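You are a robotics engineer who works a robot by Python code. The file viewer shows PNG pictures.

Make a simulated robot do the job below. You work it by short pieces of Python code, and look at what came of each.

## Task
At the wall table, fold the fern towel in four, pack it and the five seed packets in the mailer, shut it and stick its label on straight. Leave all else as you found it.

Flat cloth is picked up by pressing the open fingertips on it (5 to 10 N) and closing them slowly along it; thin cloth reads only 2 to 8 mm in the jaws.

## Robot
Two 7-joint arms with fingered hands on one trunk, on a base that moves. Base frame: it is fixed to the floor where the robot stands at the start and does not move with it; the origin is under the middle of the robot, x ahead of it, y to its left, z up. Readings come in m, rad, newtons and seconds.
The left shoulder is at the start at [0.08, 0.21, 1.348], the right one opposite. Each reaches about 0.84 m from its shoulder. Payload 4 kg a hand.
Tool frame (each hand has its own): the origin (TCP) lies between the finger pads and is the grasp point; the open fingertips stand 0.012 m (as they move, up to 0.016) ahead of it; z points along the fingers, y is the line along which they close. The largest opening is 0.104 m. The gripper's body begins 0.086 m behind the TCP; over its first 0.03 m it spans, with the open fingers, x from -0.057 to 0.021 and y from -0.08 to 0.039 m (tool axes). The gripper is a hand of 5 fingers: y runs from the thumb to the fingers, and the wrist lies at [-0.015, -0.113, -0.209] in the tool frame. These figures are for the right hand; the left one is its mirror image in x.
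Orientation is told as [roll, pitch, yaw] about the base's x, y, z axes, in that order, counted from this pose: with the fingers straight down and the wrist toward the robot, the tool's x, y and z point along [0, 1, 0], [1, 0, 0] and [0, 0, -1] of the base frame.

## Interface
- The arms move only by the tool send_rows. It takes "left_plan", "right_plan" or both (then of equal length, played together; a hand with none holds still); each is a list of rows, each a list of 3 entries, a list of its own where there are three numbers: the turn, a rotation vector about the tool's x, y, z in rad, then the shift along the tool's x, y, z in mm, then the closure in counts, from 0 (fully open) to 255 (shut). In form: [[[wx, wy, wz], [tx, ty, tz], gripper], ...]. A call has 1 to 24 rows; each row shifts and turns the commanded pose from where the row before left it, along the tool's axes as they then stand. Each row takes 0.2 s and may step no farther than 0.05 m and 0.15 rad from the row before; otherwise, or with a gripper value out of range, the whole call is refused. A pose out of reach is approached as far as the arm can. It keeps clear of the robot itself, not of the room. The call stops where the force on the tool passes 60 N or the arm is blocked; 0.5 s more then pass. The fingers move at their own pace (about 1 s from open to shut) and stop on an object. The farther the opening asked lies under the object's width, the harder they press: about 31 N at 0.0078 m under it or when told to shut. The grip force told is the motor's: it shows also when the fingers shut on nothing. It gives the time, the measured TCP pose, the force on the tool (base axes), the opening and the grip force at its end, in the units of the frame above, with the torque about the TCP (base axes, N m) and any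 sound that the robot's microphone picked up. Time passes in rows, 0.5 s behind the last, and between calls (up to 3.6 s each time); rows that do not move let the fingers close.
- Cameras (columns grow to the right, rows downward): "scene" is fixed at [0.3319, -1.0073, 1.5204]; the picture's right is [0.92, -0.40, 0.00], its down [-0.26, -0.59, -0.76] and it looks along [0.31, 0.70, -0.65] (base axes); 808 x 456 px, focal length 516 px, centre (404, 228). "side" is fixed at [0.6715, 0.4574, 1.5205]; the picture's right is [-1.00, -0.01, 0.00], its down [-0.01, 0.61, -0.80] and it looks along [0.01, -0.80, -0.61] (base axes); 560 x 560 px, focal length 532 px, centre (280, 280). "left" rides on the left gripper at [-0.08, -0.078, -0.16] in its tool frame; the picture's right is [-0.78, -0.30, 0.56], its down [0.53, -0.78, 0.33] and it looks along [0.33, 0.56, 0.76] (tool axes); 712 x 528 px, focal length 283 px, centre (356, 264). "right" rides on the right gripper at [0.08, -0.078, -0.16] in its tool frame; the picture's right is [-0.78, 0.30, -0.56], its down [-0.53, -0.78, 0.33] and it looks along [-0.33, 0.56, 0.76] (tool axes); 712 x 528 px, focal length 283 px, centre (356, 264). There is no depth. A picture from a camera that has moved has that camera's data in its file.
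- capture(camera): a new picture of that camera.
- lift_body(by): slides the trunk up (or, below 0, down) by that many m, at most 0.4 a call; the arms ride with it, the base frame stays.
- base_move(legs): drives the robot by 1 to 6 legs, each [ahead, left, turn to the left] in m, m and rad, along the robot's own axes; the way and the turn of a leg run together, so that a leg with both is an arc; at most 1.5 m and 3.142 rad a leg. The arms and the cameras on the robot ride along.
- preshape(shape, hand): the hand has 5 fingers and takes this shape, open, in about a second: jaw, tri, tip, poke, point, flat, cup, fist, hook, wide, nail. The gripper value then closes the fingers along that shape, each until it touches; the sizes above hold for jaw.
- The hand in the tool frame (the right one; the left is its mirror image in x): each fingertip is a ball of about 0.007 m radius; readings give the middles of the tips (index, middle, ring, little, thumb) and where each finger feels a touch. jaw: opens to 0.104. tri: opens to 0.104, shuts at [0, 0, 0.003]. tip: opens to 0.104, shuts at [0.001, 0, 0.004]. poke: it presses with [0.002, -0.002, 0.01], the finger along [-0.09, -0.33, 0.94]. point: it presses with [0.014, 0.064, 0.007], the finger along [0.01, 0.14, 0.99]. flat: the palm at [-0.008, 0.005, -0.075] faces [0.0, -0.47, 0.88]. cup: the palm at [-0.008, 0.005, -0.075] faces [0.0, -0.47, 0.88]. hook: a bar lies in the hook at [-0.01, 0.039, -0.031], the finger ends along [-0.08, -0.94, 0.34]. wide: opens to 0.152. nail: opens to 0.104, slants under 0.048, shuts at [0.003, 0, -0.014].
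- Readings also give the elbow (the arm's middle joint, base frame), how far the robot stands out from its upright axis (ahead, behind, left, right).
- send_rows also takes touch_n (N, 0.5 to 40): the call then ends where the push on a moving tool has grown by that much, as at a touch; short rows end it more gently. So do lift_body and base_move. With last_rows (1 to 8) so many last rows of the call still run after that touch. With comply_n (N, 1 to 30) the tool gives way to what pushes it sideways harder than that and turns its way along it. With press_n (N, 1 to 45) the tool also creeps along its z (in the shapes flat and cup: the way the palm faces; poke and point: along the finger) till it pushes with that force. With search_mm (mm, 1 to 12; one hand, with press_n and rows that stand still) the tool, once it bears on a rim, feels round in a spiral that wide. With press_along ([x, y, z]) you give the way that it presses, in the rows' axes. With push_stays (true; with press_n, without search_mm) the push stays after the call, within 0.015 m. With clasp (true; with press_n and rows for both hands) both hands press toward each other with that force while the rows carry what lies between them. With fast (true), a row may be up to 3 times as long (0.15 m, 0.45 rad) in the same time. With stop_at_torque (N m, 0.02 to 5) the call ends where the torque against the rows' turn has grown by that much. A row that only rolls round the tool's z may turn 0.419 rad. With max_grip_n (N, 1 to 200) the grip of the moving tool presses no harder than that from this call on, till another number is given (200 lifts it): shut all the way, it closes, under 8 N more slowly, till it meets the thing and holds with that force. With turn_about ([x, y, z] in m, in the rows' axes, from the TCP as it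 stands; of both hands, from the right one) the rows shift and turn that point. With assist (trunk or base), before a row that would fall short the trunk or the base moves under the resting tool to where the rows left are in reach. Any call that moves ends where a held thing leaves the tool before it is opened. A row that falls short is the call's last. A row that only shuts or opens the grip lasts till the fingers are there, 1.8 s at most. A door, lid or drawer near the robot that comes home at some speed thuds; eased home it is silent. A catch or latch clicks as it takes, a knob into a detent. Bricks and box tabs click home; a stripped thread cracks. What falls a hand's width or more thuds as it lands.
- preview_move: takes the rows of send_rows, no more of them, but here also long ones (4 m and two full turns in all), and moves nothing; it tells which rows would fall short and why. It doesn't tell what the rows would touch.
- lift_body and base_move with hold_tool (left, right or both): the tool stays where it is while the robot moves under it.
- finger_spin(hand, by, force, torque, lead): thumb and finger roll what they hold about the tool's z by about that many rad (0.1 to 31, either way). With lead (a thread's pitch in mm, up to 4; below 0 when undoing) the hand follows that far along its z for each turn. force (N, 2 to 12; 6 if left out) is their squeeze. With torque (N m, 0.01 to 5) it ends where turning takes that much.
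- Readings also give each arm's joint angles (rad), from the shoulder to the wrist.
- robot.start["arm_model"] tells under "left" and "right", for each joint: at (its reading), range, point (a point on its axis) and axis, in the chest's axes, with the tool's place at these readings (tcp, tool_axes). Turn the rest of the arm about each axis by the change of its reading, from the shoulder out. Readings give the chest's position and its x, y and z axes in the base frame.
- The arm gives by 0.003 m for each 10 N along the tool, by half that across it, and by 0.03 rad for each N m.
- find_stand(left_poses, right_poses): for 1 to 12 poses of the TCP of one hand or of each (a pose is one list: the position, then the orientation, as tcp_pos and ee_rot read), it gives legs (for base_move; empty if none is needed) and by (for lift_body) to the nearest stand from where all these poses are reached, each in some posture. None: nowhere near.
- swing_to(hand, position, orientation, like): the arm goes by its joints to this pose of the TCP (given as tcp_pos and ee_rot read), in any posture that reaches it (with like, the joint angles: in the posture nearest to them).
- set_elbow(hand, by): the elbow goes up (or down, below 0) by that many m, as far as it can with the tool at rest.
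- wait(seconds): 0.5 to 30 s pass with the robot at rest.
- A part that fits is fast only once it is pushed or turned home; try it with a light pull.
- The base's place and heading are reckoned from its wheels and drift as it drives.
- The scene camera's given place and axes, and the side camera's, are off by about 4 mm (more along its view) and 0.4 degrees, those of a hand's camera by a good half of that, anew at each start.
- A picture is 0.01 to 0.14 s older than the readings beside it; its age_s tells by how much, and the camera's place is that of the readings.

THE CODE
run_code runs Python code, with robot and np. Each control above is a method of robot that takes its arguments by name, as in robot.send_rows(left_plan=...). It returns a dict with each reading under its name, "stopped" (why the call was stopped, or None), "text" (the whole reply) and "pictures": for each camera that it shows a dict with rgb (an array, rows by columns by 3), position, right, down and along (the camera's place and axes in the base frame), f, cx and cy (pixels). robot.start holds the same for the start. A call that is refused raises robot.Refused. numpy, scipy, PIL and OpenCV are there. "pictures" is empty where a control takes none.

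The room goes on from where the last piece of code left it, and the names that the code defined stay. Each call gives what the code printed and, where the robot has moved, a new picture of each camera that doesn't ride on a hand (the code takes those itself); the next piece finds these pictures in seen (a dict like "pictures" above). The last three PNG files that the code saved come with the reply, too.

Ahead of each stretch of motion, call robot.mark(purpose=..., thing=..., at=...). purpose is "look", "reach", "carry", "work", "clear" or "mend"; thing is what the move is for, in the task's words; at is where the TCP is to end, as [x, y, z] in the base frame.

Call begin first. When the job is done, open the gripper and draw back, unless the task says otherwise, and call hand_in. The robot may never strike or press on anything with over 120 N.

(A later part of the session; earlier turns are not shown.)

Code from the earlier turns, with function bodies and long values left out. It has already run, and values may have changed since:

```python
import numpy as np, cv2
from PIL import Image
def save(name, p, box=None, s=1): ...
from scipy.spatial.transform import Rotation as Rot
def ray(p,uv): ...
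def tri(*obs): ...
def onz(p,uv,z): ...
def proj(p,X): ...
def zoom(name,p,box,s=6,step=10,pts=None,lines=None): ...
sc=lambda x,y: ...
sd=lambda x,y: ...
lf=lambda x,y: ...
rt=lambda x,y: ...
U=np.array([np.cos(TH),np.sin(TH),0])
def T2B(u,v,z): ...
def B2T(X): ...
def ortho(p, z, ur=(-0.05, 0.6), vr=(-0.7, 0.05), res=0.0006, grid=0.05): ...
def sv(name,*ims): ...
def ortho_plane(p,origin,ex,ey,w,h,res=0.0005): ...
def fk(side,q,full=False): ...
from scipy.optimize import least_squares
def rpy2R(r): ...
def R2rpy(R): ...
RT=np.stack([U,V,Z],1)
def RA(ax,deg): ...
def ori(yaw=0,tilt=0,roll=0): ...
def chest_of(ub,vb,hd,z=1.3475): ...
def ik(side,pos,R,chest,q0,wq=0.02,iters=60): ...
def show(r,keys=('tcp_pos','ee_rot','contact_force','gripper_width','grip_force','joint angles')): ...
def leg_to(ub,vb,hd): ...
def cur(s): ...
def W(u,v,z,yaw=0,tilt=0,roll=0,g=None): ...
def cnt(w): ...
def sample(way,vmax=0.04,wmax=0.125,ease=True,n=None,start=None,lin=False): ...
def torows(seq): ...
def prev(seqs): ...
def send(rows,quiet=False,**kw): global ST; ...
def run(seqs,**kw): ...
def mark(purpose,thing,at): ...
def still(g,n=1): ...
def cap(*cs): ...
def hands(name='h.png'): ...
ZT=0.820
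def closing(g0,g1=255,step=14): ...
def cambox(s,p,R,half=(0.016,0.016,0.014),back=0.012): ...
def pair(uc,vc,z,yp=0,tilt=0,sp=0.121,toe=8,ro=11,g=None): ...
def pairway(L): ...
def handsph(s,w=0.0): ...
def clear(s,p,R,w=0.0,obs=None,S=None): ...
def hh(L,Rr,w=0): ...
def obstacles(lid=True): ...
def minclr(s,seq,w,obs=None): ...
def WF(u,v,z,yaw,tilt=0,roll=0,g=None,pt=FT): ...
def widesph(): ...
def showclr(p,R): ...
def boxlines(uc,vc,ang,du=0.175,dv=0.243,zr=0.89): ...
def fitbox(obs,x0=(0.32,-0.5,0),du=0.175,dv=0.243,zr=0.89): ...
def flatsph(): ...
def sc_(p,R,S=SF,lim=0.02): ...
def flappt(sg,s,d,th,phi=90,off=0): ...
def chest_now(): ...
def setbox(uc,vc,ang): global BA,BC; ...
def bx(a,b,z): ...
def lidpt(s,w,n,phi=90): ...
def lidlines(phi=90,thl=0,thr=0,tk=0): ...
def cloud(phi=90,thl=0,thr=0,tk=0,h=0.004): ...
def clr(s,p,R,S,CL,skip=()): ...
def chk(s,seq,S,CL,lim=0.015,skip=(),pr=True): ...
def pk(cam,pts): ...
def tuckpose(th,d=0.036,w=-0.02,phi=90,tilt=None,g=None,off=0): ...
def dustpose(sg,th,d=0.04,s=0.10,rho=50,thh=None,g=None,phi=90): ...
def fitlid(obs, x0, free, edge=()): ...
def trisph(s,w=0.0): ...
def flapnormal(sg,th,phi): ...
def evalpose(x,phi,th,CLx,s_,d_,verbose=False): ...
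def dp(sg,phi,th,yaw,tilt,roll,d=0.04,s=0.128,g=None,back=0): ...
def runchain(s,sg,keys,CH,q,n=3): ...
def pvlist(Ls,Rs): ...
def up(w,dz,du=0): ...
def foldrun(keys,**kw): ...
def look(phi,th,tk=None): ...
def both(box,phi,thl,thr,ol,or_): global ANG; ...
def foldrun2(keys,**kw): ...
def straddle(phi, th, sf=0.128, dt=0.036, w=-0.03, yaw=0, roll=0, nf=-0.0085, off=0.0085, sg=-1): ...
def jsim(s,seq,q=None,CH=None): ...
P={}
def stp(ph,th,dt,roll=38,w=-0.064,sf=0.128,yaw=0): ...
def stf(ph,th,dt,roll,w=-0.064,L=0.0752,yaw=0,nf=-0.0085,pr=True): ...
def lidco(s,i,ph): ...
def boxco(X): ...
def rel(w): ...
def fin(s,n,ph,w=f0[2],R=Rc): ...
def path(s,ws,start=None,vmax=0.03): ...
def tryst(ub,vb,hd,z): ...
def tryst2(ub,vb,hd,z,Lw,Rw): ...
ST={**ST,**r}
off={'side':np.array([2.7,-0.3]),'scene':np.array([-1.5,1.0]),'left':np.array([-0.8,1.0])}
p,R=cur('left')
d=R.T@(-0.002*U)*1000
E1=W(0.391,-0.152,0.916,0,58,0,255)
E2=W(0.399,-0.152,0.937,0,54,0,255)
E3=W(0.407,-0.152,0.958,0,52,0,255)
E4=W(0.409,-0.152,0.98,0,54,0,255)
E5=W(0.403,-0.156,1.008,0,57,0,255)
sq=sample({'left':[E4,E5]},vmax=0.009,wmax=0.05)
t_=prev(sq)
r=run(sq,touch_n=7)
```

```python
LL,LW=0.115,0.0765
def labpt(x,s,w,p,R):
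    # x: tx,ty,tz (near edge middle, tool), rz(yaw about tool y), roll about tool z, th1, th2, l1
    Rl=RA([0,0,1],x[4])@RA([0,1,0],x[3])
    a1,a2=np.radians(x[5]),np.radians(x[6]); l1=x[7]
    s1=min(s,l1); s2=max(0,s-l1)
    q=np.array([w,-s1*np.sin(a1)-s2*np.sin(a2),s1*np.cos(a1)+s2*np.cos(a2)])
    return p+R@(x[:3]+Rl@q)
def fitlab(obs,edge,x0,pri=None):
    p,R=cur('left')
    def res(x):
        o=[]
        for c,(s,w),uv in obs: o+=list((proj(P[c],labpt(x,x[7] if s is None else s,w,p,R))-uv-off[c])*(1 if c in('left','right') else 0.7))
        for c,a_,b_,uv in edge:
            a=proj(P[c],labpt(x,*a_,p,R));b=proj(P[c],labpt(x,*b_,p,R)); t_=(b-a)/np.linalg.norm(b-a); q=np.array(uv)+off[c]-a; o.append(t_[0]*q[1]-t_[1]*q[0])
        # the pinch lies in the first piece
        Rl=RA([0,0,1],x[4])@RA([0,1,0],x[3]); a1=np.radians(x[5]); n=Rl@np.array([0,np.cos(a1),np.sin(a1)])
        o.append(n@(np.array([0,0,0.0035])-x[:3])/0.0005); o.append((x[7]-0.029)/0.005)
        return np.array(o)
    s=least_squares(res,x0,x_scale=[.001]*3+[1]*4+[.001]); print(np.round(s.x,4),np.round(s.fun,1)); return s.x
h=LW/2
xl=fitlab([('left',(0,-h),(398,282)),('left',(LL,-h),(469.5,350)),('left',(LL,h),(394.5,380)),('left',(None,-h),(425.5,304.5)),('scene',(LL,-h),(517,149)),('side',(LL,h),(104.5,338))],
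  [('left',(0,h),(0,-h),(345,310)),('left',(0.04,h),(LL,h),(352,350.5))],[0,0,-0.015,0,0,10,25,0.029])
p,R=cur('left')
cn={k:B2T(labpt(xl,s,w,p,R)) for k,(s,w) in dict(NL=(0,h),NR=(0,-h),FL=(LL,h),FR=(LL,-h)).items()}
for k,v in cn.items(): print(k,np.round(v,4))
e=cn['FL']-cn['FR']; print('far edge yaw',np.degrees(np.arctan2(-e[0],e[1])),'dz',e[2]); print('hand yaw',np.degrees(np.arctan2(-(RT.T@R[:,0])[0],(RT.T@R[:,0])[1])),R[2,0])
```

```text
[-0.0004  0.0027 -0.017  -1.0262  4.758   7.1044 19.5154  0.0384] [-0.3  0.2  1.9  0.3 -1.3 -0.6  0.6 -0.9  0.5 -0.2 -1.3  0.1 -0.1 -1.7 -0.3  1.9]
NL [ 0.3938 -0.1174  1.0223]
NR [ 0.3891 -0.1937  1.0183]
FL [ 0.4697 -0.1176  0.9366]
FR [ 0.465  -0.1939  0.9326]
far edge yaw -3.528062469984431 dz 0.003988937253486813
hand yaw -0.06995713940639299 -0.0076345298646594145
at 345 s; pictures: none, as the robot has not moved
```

```python
ANG=-4.8; setbox(0.2900,-0.4995,ANG)
def labR(x,tilt,ang):
    # hand rotation that makes the label's width axis level and parallel to the box's w axis
    Rl=RA([0,0,1],x[4])@RA([0,1,0],x[3]); return ori(ang,tilt,0)@Rl.T
def labpose(x,tilt,far_a,far_z,w=0):
    R=labR(x,tilt,ANG); f=labpt(x,LL,0,np.zeros(3),R); return (T2B(*bx(far_a,w,far_z))-f,R,255)
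H=labpose(xl,60,0.058,0.886+0.022); print(np.round(B2T(H[0]),3))
Ls=[(T2B(0.37,-0.26,1.015),labR(xl,58,-1),255),(T2B(0.315,-0.42,1.005),labR(xl,60,-4),255),H]
gR=cnt(0.022)
RW=W(0.335,-0.625,0.965,55,5,-5,gR)
Rs=[W(0.17,-0.60,0.985,15,15,8,gR),W(0.29,-0.63,0.98,42,8,0,gR),RW]
sq=sample({'left':Ls,'right':Rs},vmax=0.035,wmax=0.11)
CLc=cloud(0,92,92,92)
for a_,b_ in zip(sq['left'],sq['right']):
    c=clr('right',b_[0],b_[1],trisph('right',0.04),CLc); c2=clr('left',a_[0],a_[1],trisph('left',0),CLc)
    print(np.round(B2T(a_[0]),3),np.round(B2T(b_[0]),3),hh(a_,b_,0.02),min(v[0] for v in c.values()),min(v[0] for v in c2.values()),round(labpt(xl,LL,0,a_[0],a_[1])[2],3))
t_=prev(sq)
Lf=(T2B(*bx(-0.036,0,0.914)),labR(xl,62,ANG),255)
Rp=W(*bx(0.04,0,0.897),55,3,-5,gR)
print(pvlist(Ls+[Lf,Lf],Rs+[RW,Rp])[0][:600],hh(Lf,Rp,0.02))
```

```text
[ 0.281 -0.498  0.979]
[ 0.404 -0.155  1.009] [ 0.057 -0.536  0.955] 0.298 0.126 0.092 0.935
[ 0.401 -0.167  1.01 ] [ 0.071 -0.546  0.96 ] 0.287 0.116 0.094 0.936
[ 0.393 -0.19   1.012] [ 0.099 -0.563  0.97 ] 0.265 0.101 0.096 0.939
[ 0.385 -0.214  1.014] [ 0.125 -0.579  0.978] 0.245 0.093 0.101 0.94
[ 0.377 -0.239  1.015] [ 0.151 -0.592  0.984] 0.225 0.09 0.111 0.942
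[ 0.368 -0.266  1.015] [ 0.175 -0.602  0.985] 0.205 0.089 0.122 0.942
[ 0.359 -0.294  1.014] [ 0.199 -0.61   0.985] 0.188 0.081 0.13 0.942
[ 0.349 -0.324  1.013] [ 0.223 -0.617  0.984] 0.177 0.08 0.115 0.941
[ 0.339 -0.354  1.011] [ 0.245 -0.623  0.983] 0.17 0.081 0.103 0.94
[ 0.328 -0.384  1.009] [ 0.266 -0.628  0.982] 0.16 0.082 0.098 0.938
[ 0.318 -0.413  1.006] [ 0.286 -0.63   0.98 ] 0.147 0.082 0.097 0.935
[ 0.306 -0.441  1.001] [ 0.303 -0.63   0.978] 0.136 0.08 0.092 0.93
[ 0.295 -0.469  0.991] [ 0.319 -0.628  0.972] 0.108 0.075 0.082 0.921
[ 0.285 -0.489  0.983] [ 0.33  -0.626  0.967] 0.091 0.07 0.074 0.912
[ 0.281 -0.498  0.979] [ 0.335 -0.625  0.965] 0.085 0.067 0.07 0.908
preview 14 rows: every row is in reach
every row is in reach 0.03
at 345 s; pictures: scene, side
```

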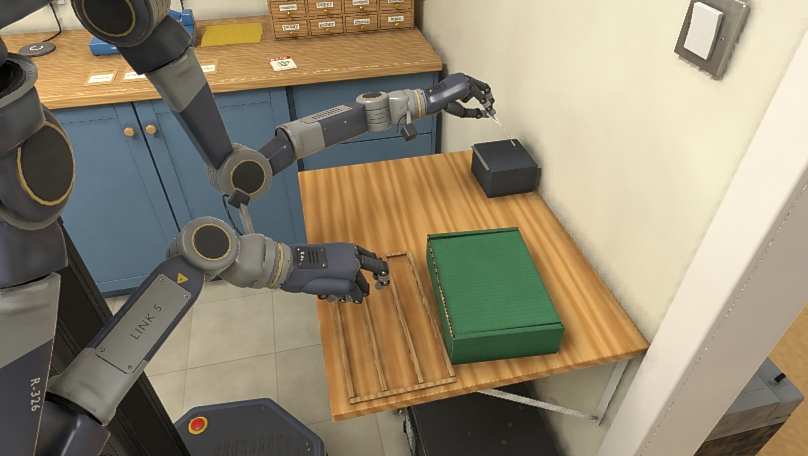

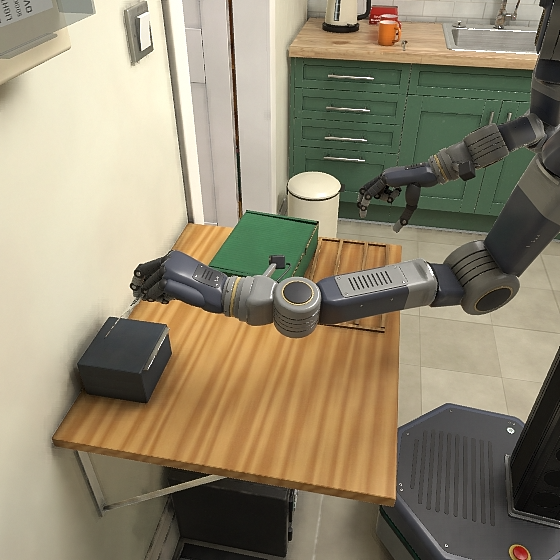

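```python
assert t_.startswith('every row')
mark('carry','label',H[0])
r=run(sq)
print(r['left_fingertips'],r.get('left_touch'))
cap('left','side','scene','right')
def lablines(x):
    p,R=cur('left'); return [[labpt(x,s,w,p,R) for s,w in [(0,h),(x[7],h),(LL,h),(LL,-h),(x[7],-h),(0,-h),(0,h)]]]
L0=boxlines(BC[0],BC[1],ANG,du=0.173,dv=0.24,zr=0.888)+lablines(xl)
sv('h.png',zoom(None,P['left'],(0,0,712,528),1,lines=L0,step=0),zoom(None,P['right'],(0,0,712,528),1,lines=L0,step=0))
sv('b.png',zoom(None,P['scene'],(380,90,630,390),3,lines=L0,step=20),zoom(None,P['side'],(160,90,340,315),4,lines=L0,step=20))
```

```text
t 349.8 stopped None
left T [ 0.2803 -0.4995  0.977 ] rot [-0.123, -1.043, -0.101] F [-0.7, -0.1, -0.3] w 0.0002 g 9.5 q [-1.47, 0.986, 2.089, 1.281, 1.993, -0.714, -2.998]
right T [ 0.3365 -0.6268  0.9629] rot [-0.088, -0.089, 0.777] F [-0.1, 0.4, 0.8] w 0.0215 g 0.1 q [-0.288, 0.922, 0.742, 0.963, 0.124, -1.459, -1.368]
[[-0.0074, 0.0036, 0.0046], [0.0092, 0.0053, 0.0028], [0.0255, -0.0037, -0.0661], [0.0373, -0.0054, -0.0713], [0.0001, -0.0058, 0.0036]] [[-0.0063, -0.0009, 0.0031], [0.0107, 0.0011, 0.0026], None, None, [-0.0005, -0.0013, 0.003]]
at 350 s; pictures: scene, side, h.png, b.png
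```

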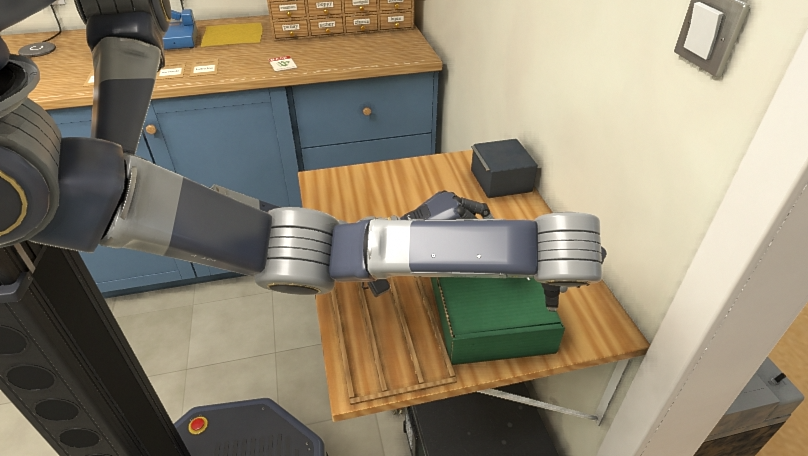

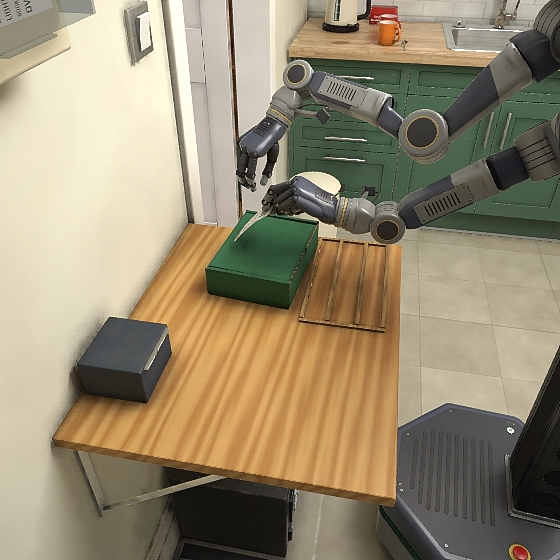

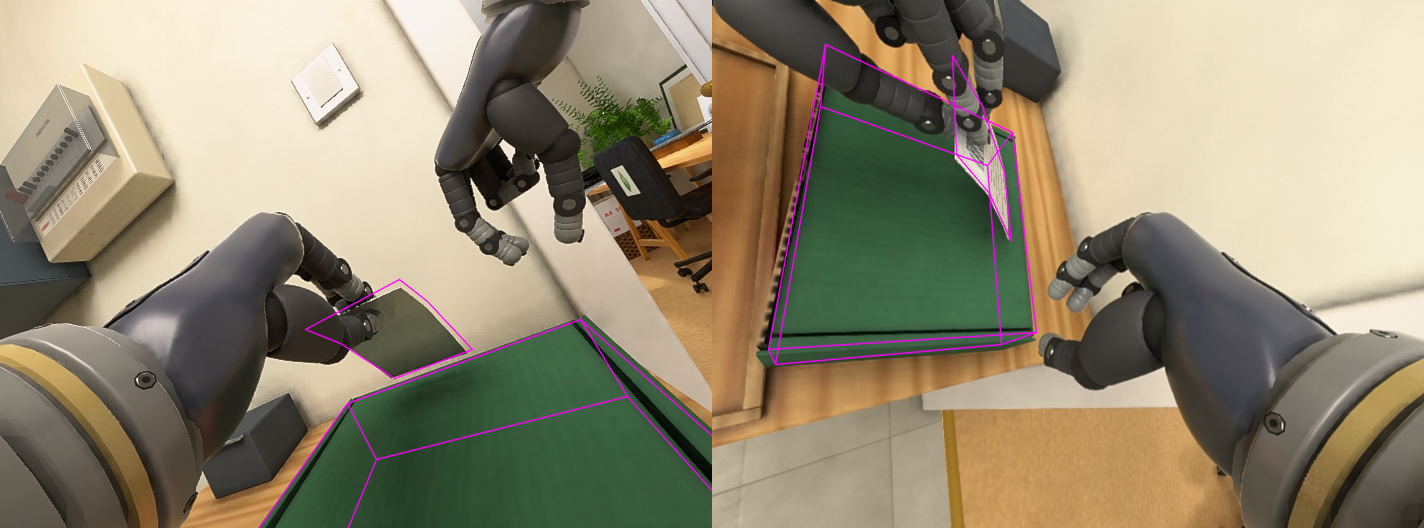

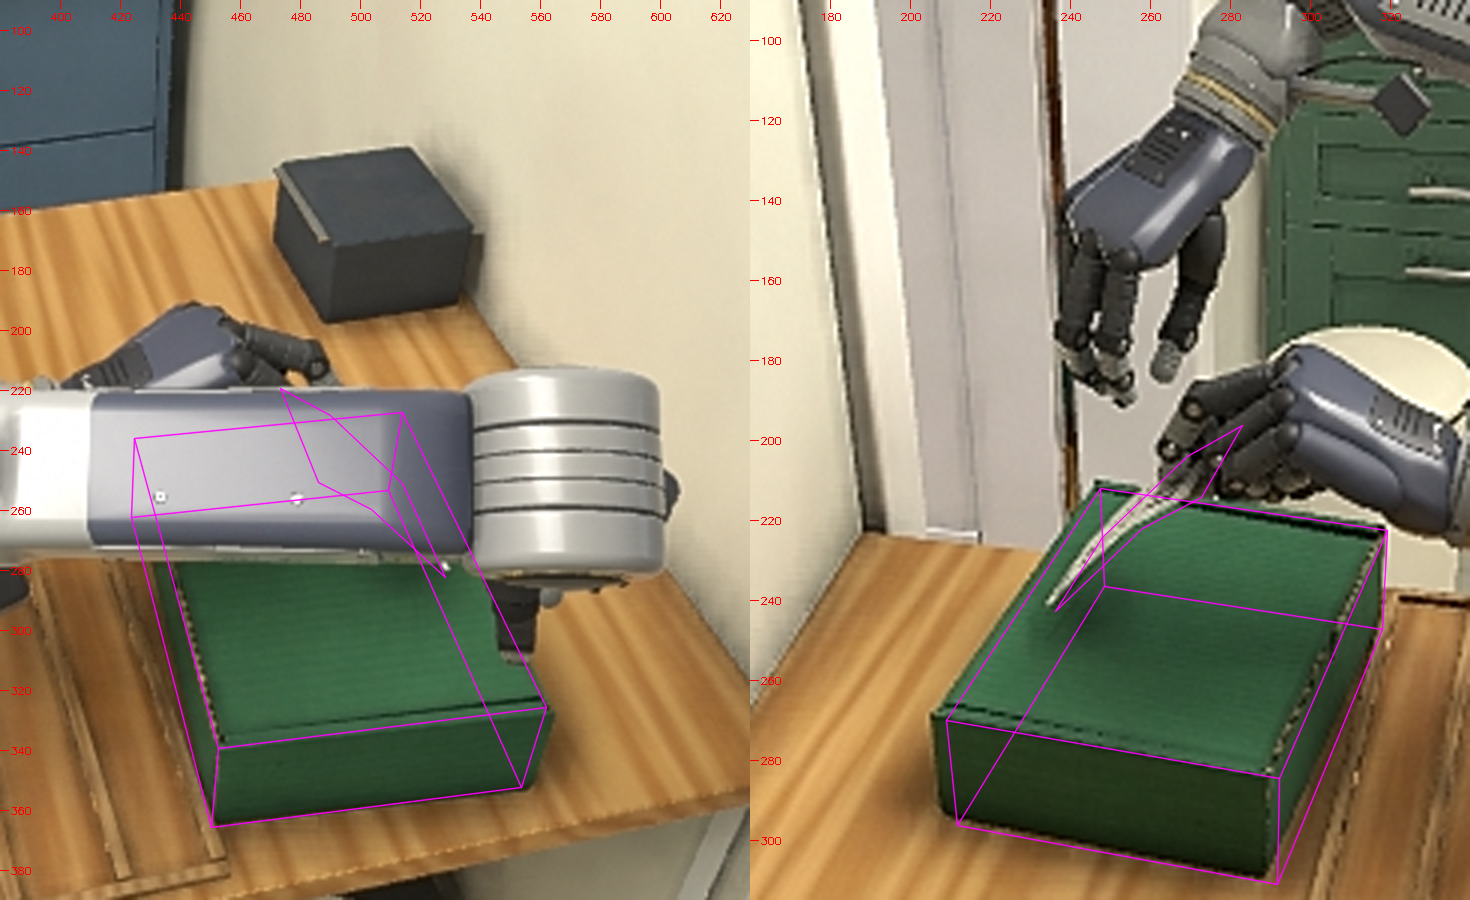

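```python
def bright(im,g=0.7): return (255*(im/255.)**g).astype(np.uint8)
Image.fromarray(bright(zoom(None,P['left'],(300,270,620,450),5,step=10))).save('z1.png')
Image.fromarray(bright(zoom(None,P['right'],(30,70,350,390),4,step=10))).save('z2.png')
Image.fromarray(bright(zoom(None,P['side'],(195,190,330,315),9,step=10))).save('z3.png')
```

```text
at 350 s; pictures: z1.png, z2.png, z3.png
```

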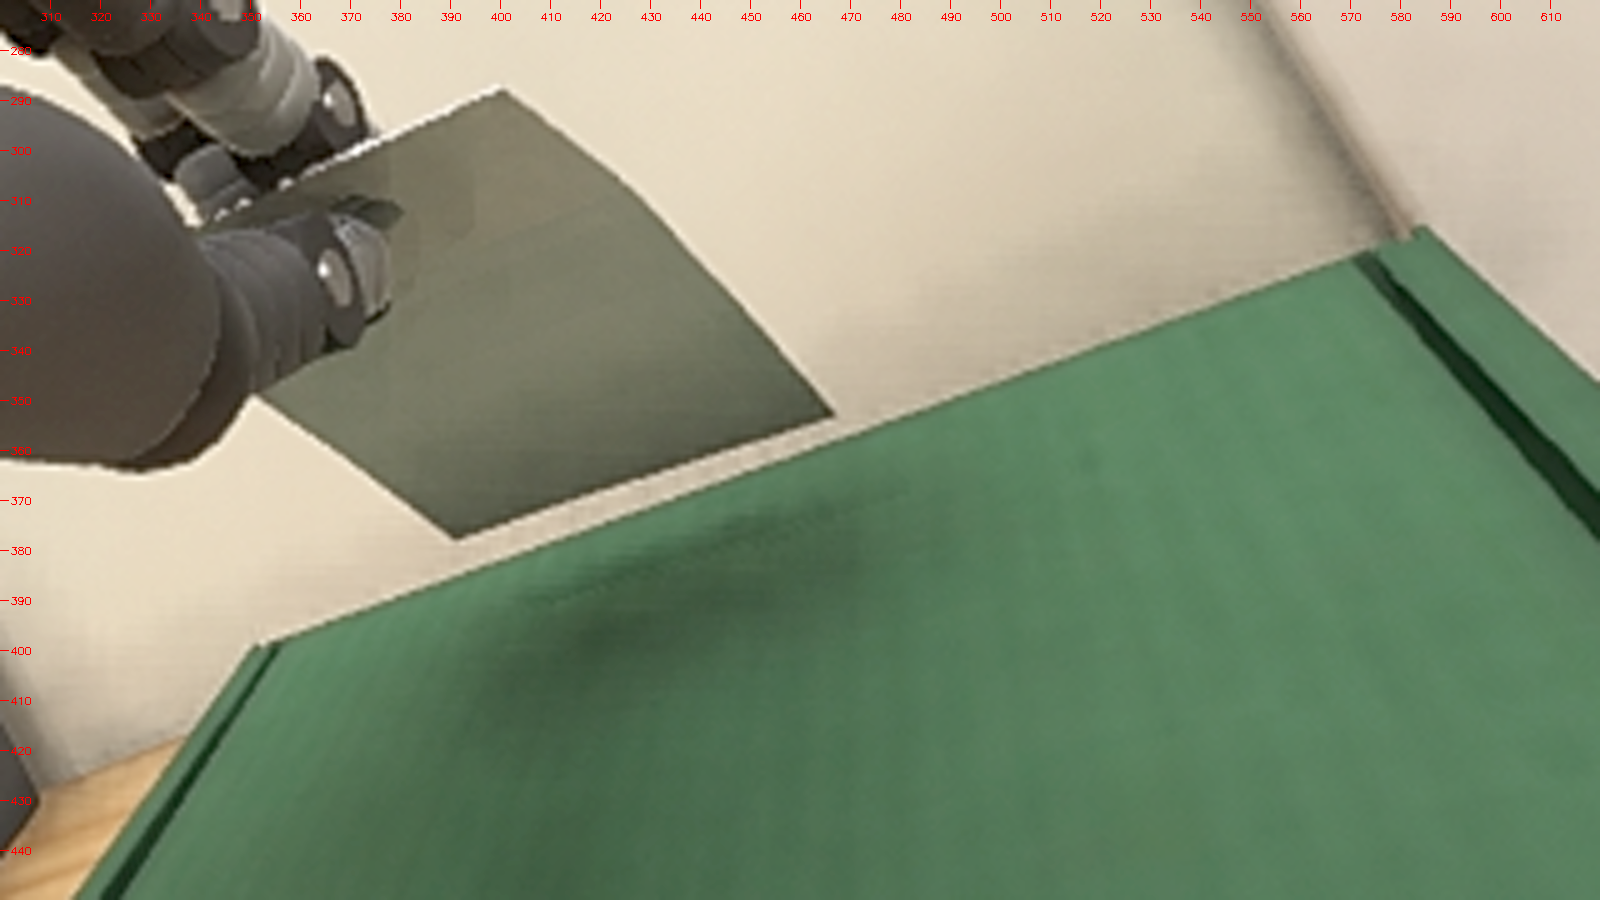

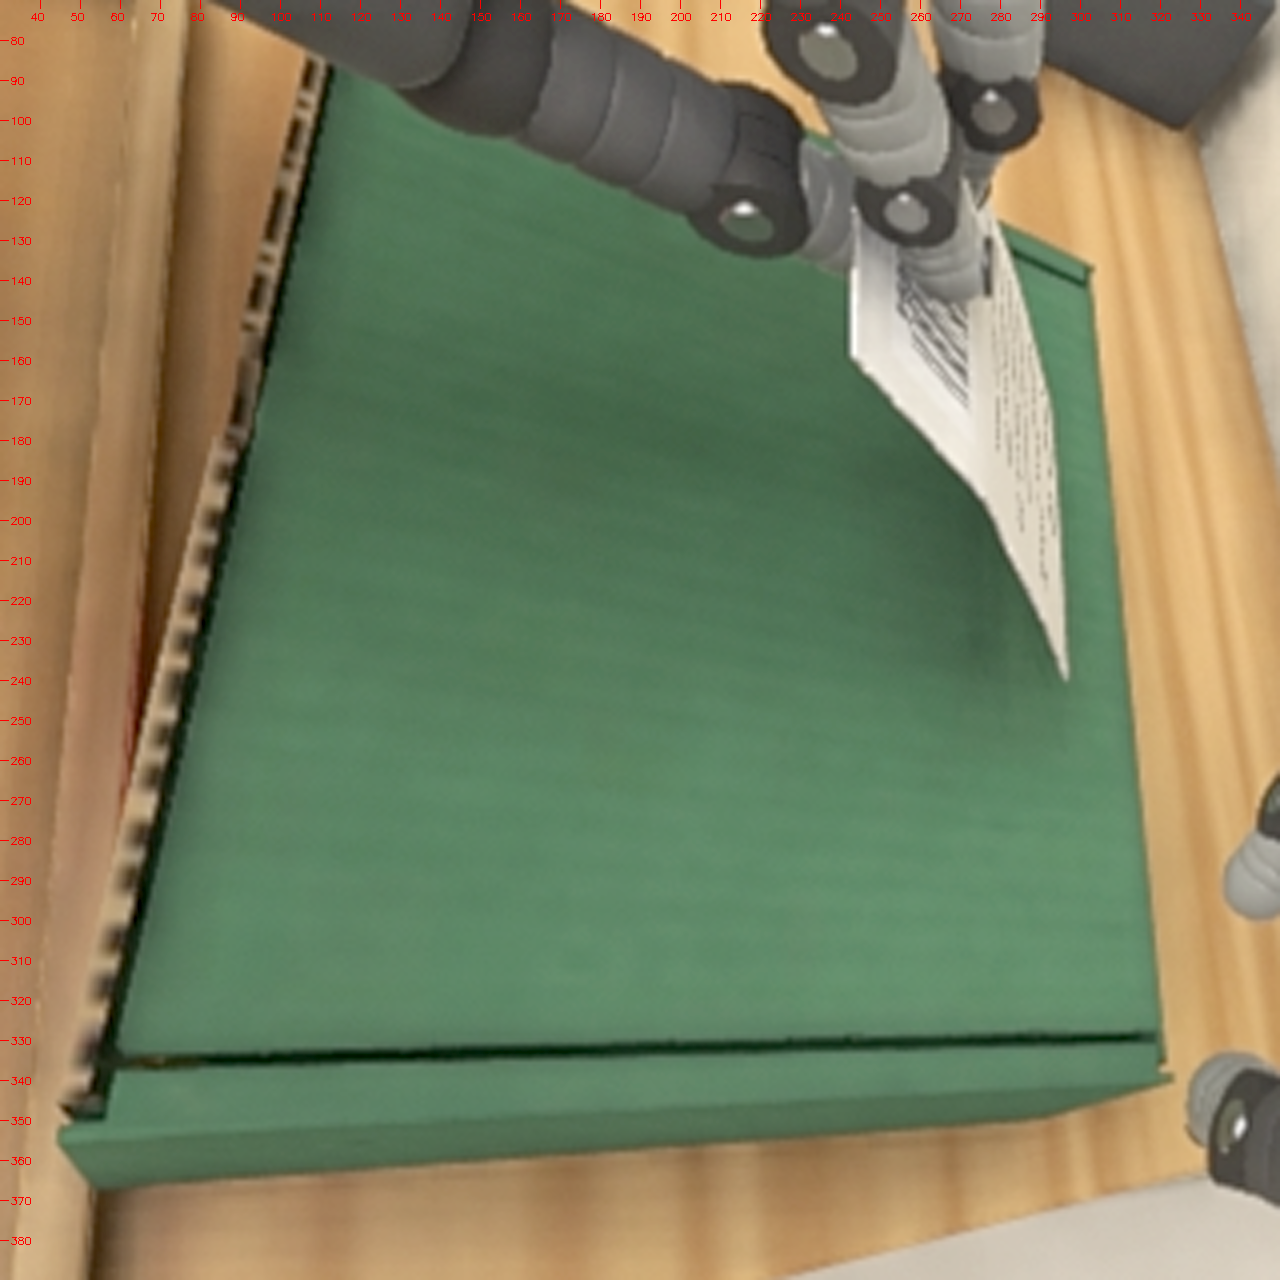

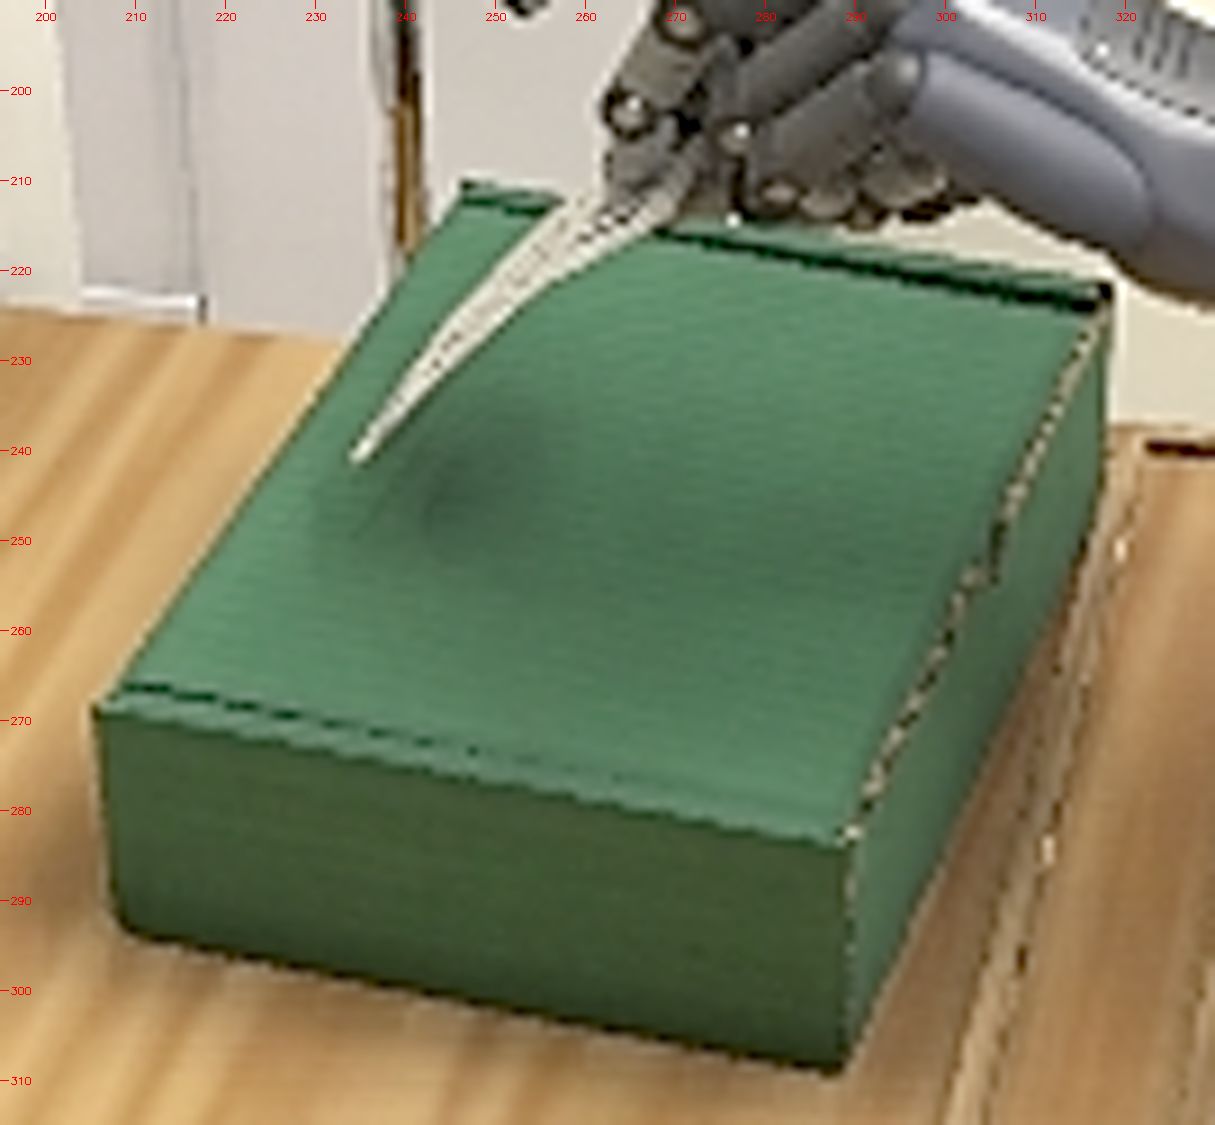

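```python
def pcam(c,d):
    p=dict(P[c]); Rm=Rot.from_rotvec(np.radians(d[3:6])).as_matrix()
    for k in('right','down','along'): p[k]=Rm@np.array(P[c][k])
    p['position']=np.array(P[c]['position'])+d[:3]; return p
def bundle(obs,edge,labfun,l0,lsc,lpri,cams=('left','right','side')):
    nl=len(l0)
    def pt(x,d):
        if d[0]=='b':
            A_=RA([0,0,1],x[2]); return T2B(*(np.array([x[0],x[1],0])+A_@np.array([d[1]*x[3]/2,d[2]*x[4]/2,0])+[0,0,x[5] if d[3] else ZT]))
        return labfun(x[6:6+nl],x,*d[1:])
    def res(x):
        C={c:pcam(c,x[6+nl+6*i:12+nl+6*i]) for i,c in enumerate(cams)}; o=[]
        for c,d,uv in obs: o+=list((proj(C[c],pt(x,d))-uv)/0.6)
        for c,d1,d2,uv in edge:
            a=proj(C[c],pt(x,d1));b=proj(C[c],pt(x,d2)); t_=(b-a)/np.linalg.norm(b-a); q=np.array(uv)-a; o.append((t_[0]*q[1]-t_[1]*q[0])/0.6)
        for i,c in enumerate(cams):
            d=x[6+nl+6*i:12+nl+6*i]; k={'left':0.5,'right':0.8}.get(c,1.3); o+=list(d[:3]/(0.004*k))+list(d[3:]/(0.5*k))
        o+=list(lpri(x[6:6+nl],x))
        return np.array(o)
    x0=np.r_[BC[0],BC[1],ANG,0.173,0.243,0.889,l0,np.zeros(6*len(cams))]
    s=least_squares(res,x0,x_scale=np.r_[.001,.001,1,.001,.001,.001,lsc,[.001,.001,.001,.3,.3,.3]*len(cams)])
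    n=2*len(obs)+len(edge); print('box',np.round(s.x[:6],4),'\nlab',np.round(s.x[6:6+nl],4),'\ncams',np.round(s.x[6+nl:].reshape(-1,6),3),'\nres px',np.round(s.fun[:n]*0.6,1)); return s.x
pl,Rl_=cur('left')
def lf(l,x,s,w): return labpt(l,l[7] if s is None else s,w,pl,Rl_)
def lp(l,x):
    Rl=RA([0,0,1],l[4])@RA([0,1,0],l[3]); a1=np.radians(l[5]); n=Rl@np.array([0,np.cos(a1),np.sin(a1)])
    return [n@(np.array([0,-0.0005,0.0035])-l[:3])/0.001,(l[7]-0.0383)/0.001]
B=lambda a,b,t=1:('b',a,b,t); Lb=lambda s,w:('l',s,w)
obs=[('left',B(1,1),(351,398.7)),('left',B(1,-1),(585,315)),('left',Lb(0,-h),(400.5,288)),('left',Lb(None,-h),(427.5,309)),('left',Lb(LL,-h),(467,353)),('left',Lb(LL,h),(391,378)),
('right',B(-1,-1),(44.5,352)),('right',B(1,-1),(323.3,339.5)),('right',B(1,1),(303,136.5)),('right',B(-1,-1,0),(53.5,367.3)),('right',Lb(0,-h),(242.3,159)),('right',Lb(None,-h),(276,195.5)),('right',Lb(LL,-h),(297,240.5)),
('side',B(1,1),(205.2,268.5)),('side',B(-1,1),(289.5,284)),('side',B(-1,-1),(318.7,221.3)),('side',B(1,-1),(246.3,210)),('side',B(1,1,0),(207.8,293.5)),('side',B(-1,1,0),(288.7,309.7)),('side',Lb(LL,h),(234,241.7)),('side',Lb(None,h),(256.3,221.7))]
edge=[('left',B(1,1),B(-1,1),(314.5,450)),('left',B(1,-1),B(-1,-1),(620,346)),('left',Lb(0,h),Lb(0,-h),(345,313)),('left',Lb(0.04,h),Lb(LL,h),(351,349)),
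('right',B(-1,1),B(-1,-1),(106.5,85)),('right',Lb(LL,h),Lb(LL,-h),(293.5,175)),('right',Lb(0,h),Lb(0,-h),(243,123))]
xb=bundle(obs,edge,lf,xl,[.001]*3+[1]*4+[.001],lp)
xl2=xb[6:14]; ANG=xb[2]; setbox(*xb[:3])
cn={k:boxco(labpt(xl2,s,w,pl,Rl_)) for k,(s,w) in dict(NL=(0,h),NR=(0,-h),FL=(LL,h),FR=(LL,-h)).items()}
print(cn); e=cn['FL']-cn['FR']; print('far edge yaw rel. box',np.degrees(np.arctan2(-e[0],e[1])),'dz',e[2]); print(boxco(pl))
```

```text
box [ 0.2935 -0.5004 -6.0925  0.1771  0.2447  0.8868] 
lab [ 0.0022  0.0016 -0.0118 -0.3405  7.5859  6.8018 18.9131  0.0392] 
cams [[-0.001 -0.001 -0.     0.242  0.087  0.102]
 [ 0.001  0.    -0.    -0.099 -0.494  0.124]
 [ 0.004  0.004  0.001  0.14   0.19  -0.145]] 
res px [-0.2  0.5 -0.   0.1  0.2 -0.3 -0.1 -0.5  1.2 -0.  -0.2 -0.8  0.   1.   0.3 -0.5  0.4  0.1 -0.4 -0.4  0.2  0.2 -0.4 -0.1 -0.2 -1.2  0.2 -0.7  0.
 -0.1  0.7  0.1  0.4 -0.3  0.2  0.   0.3  0.3 -0.9  0.6 -1.   0.1 -0.3 -0.6 -0.2 -0.7  0.8 -0.3 -0.2]
{'NL': array([-0.0232,  0.0396,  0.9861]), 'NR': array([-0.0225, -0.0369,  0.9822]), 'FL': array([0.0579, 0.0443, 0.9055]), 'FR': array([ 0.0586, -0.0321,  0.9017])}
far edge yaw rel. box 0.5249466415726981 dz 0.0038000000000000256
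[-0.0132 -0.0005  0.977 ]
at 350 s; pictures: none, as the robot has not moved
```

```python
ZL=0.8855; AF=0.0585
PIN=np.array([0,-0.0005,0.0035])
def wl(x): # sideways place of the label's middle line in the tool's frame, along its width axis
    Rl=RA([0,0,1],x[4])@RA([0,1,0],x[3]); return (Rl.T@x[:3])[0]
def pinpose(da,dz,tilt):
    R=labR(xl2,tilt,ANG); return (T2B(*bx(AF+da,-wl(xl2),ZL+dz))-R@PIN,R,255)
H0=labpose(xl2,60,AF,ZL+0.002); print(np.round(B2T(H0[0]),4),boxco(H0[0]+H0[1]@PIN),wl(xl2))
Ls=[H0,pinpose(-0.074,0.066,60.5),pinpose(-0.0815,0.056,61),pinpose(-0.0875,0.043,62),pinpose(-0.0923,0.029,62)]
CLc=cloud(0,92,92,92)
for w_ in Ls:
    c2=clr('left',w_[0],w_[1],trisph('left',0),CLc); print(np.round(B2T(w_[0]),4),{k:v for k,v in c2.items() if v[0]<0.015})
print(pvlist(Ls,None)[0][:700])
sq=sample({'left':Ls},vmax=0.008,wmax=0.04); t_=prev(sq); print(jsim('left',sq['left']))
print([ (k,ST[k]) for k in ST if 'allow' in k])
```

```text
[ 0.2802 -0.5013  0.9611] [-0.0103 -0.0023  0.9589] 0.002279579935867013
[ 0.2802 -0.5013  0.9611] {}
[ 0.275  -0.5007  0.9537] {}
[ 0.2676 -0.4999  0.9436] {}
[ 0.2616 -0.4993  0.9306] {}
[ 0.2568 -0.4988  0.9166] {'lid': (0.007, 22), 'tuck': (0.007, 22), 'front': (0.004, 22)}
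every row is in reach
preview 11 rows: every row is in reach
('e0.000 m0.02', array([-1.36,  0.95,  2.3 ,  1.06,  1.89, -1.01, -2.98]), array([-0.18, -0.5 ,  1.14]), array([ 0.02, -0.47,  0.91]))
[("left joints allow a turn about the tool's z of", [4.189, -0.349]), ("right joints allow a turn about the tool's z of", [0.349, -0.698])]
at 350 s; pictures: scene, side
```

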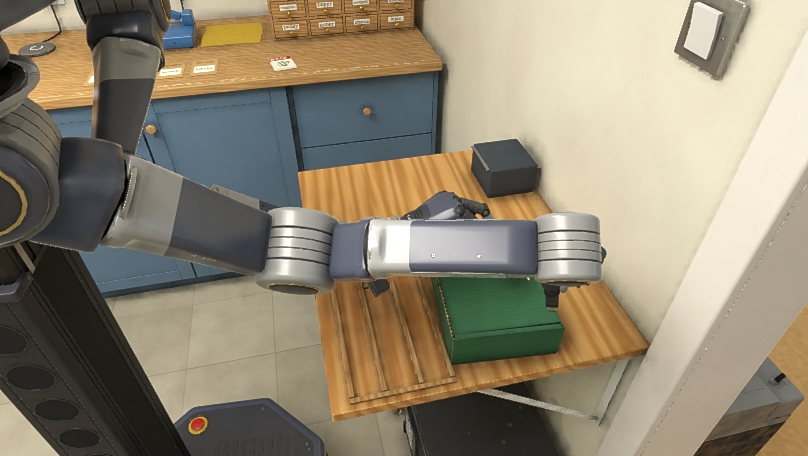

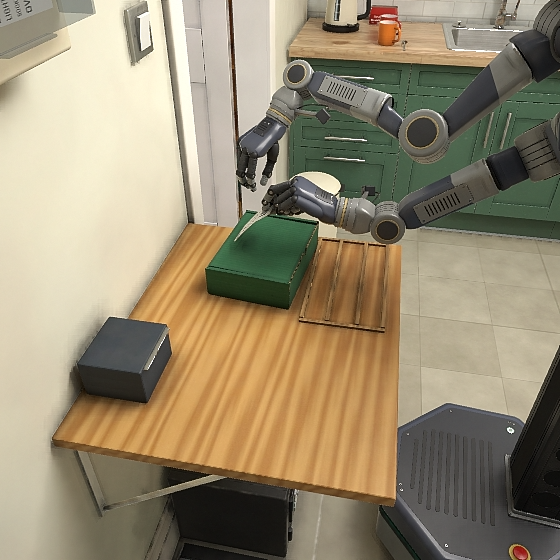

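```python
Ha=labpose(xl2,60,AF,ZL+0.006)
mark('carry','label',Ha[0])
r=run(sample({'left':[Ha]},n=4))
print(r['left_fingertips'],r.get('left_touch'))
cap('left','side','scene','right')
L1=lablines(xl2)+boxlines(BC[0],BC[1],ANG,du=0.177,dv=0.2447,zr=0.887)[:1]
Image.fromarray(bright(zoom(None,P['left'],(300,260,620,440),5,step=10))).save('z1.png')
Image.fromarray(bright(zoom(None,P['right'],(30,70,350,390),4,step=10))).save('z2.png')
Image.fromarray(bright(zoom(None,P['side'],(195,190,330,315),9,step=10))).save('z3.png')
```

```text
t 351.0 stopped None
left T [ 0.2811 -0.501   0.9668] rot [-0.209, -1.032, -0.037] F [-0.3, 0.2, 0.9] w 0.0002 g 10.2 q [-1.456, 0.965, 2.093, 1.243, 2.004, -0.73, -2.964]
right T [ 0.3365 -0.6267  0.963 ] rot [-0.088, -0.089, 0.777] F [0.0, -0.3, 0.6] w 0.0215 g 0.0 q [-0.288, 0.922, 0.742, 0.965, 0.124, -1.459, -1.368]
[[-0.0081, 0.0031, 0.0045], [0.0092, 0.0053, 0.0028], [0.0255, -0.0037, -0.0661], [0.0373, -0.0054, -0.0713], [0.0001, -0.0058, 0.0036]] [[-0.0068, -0.0016, 0.0044], [0.0107, 0.0025, 0.0034], None, None, [-0.0015, -0.0015, 0.0033]]
at 351 s; pictures: scene, side, z1.png, z2.png, z3.png
```

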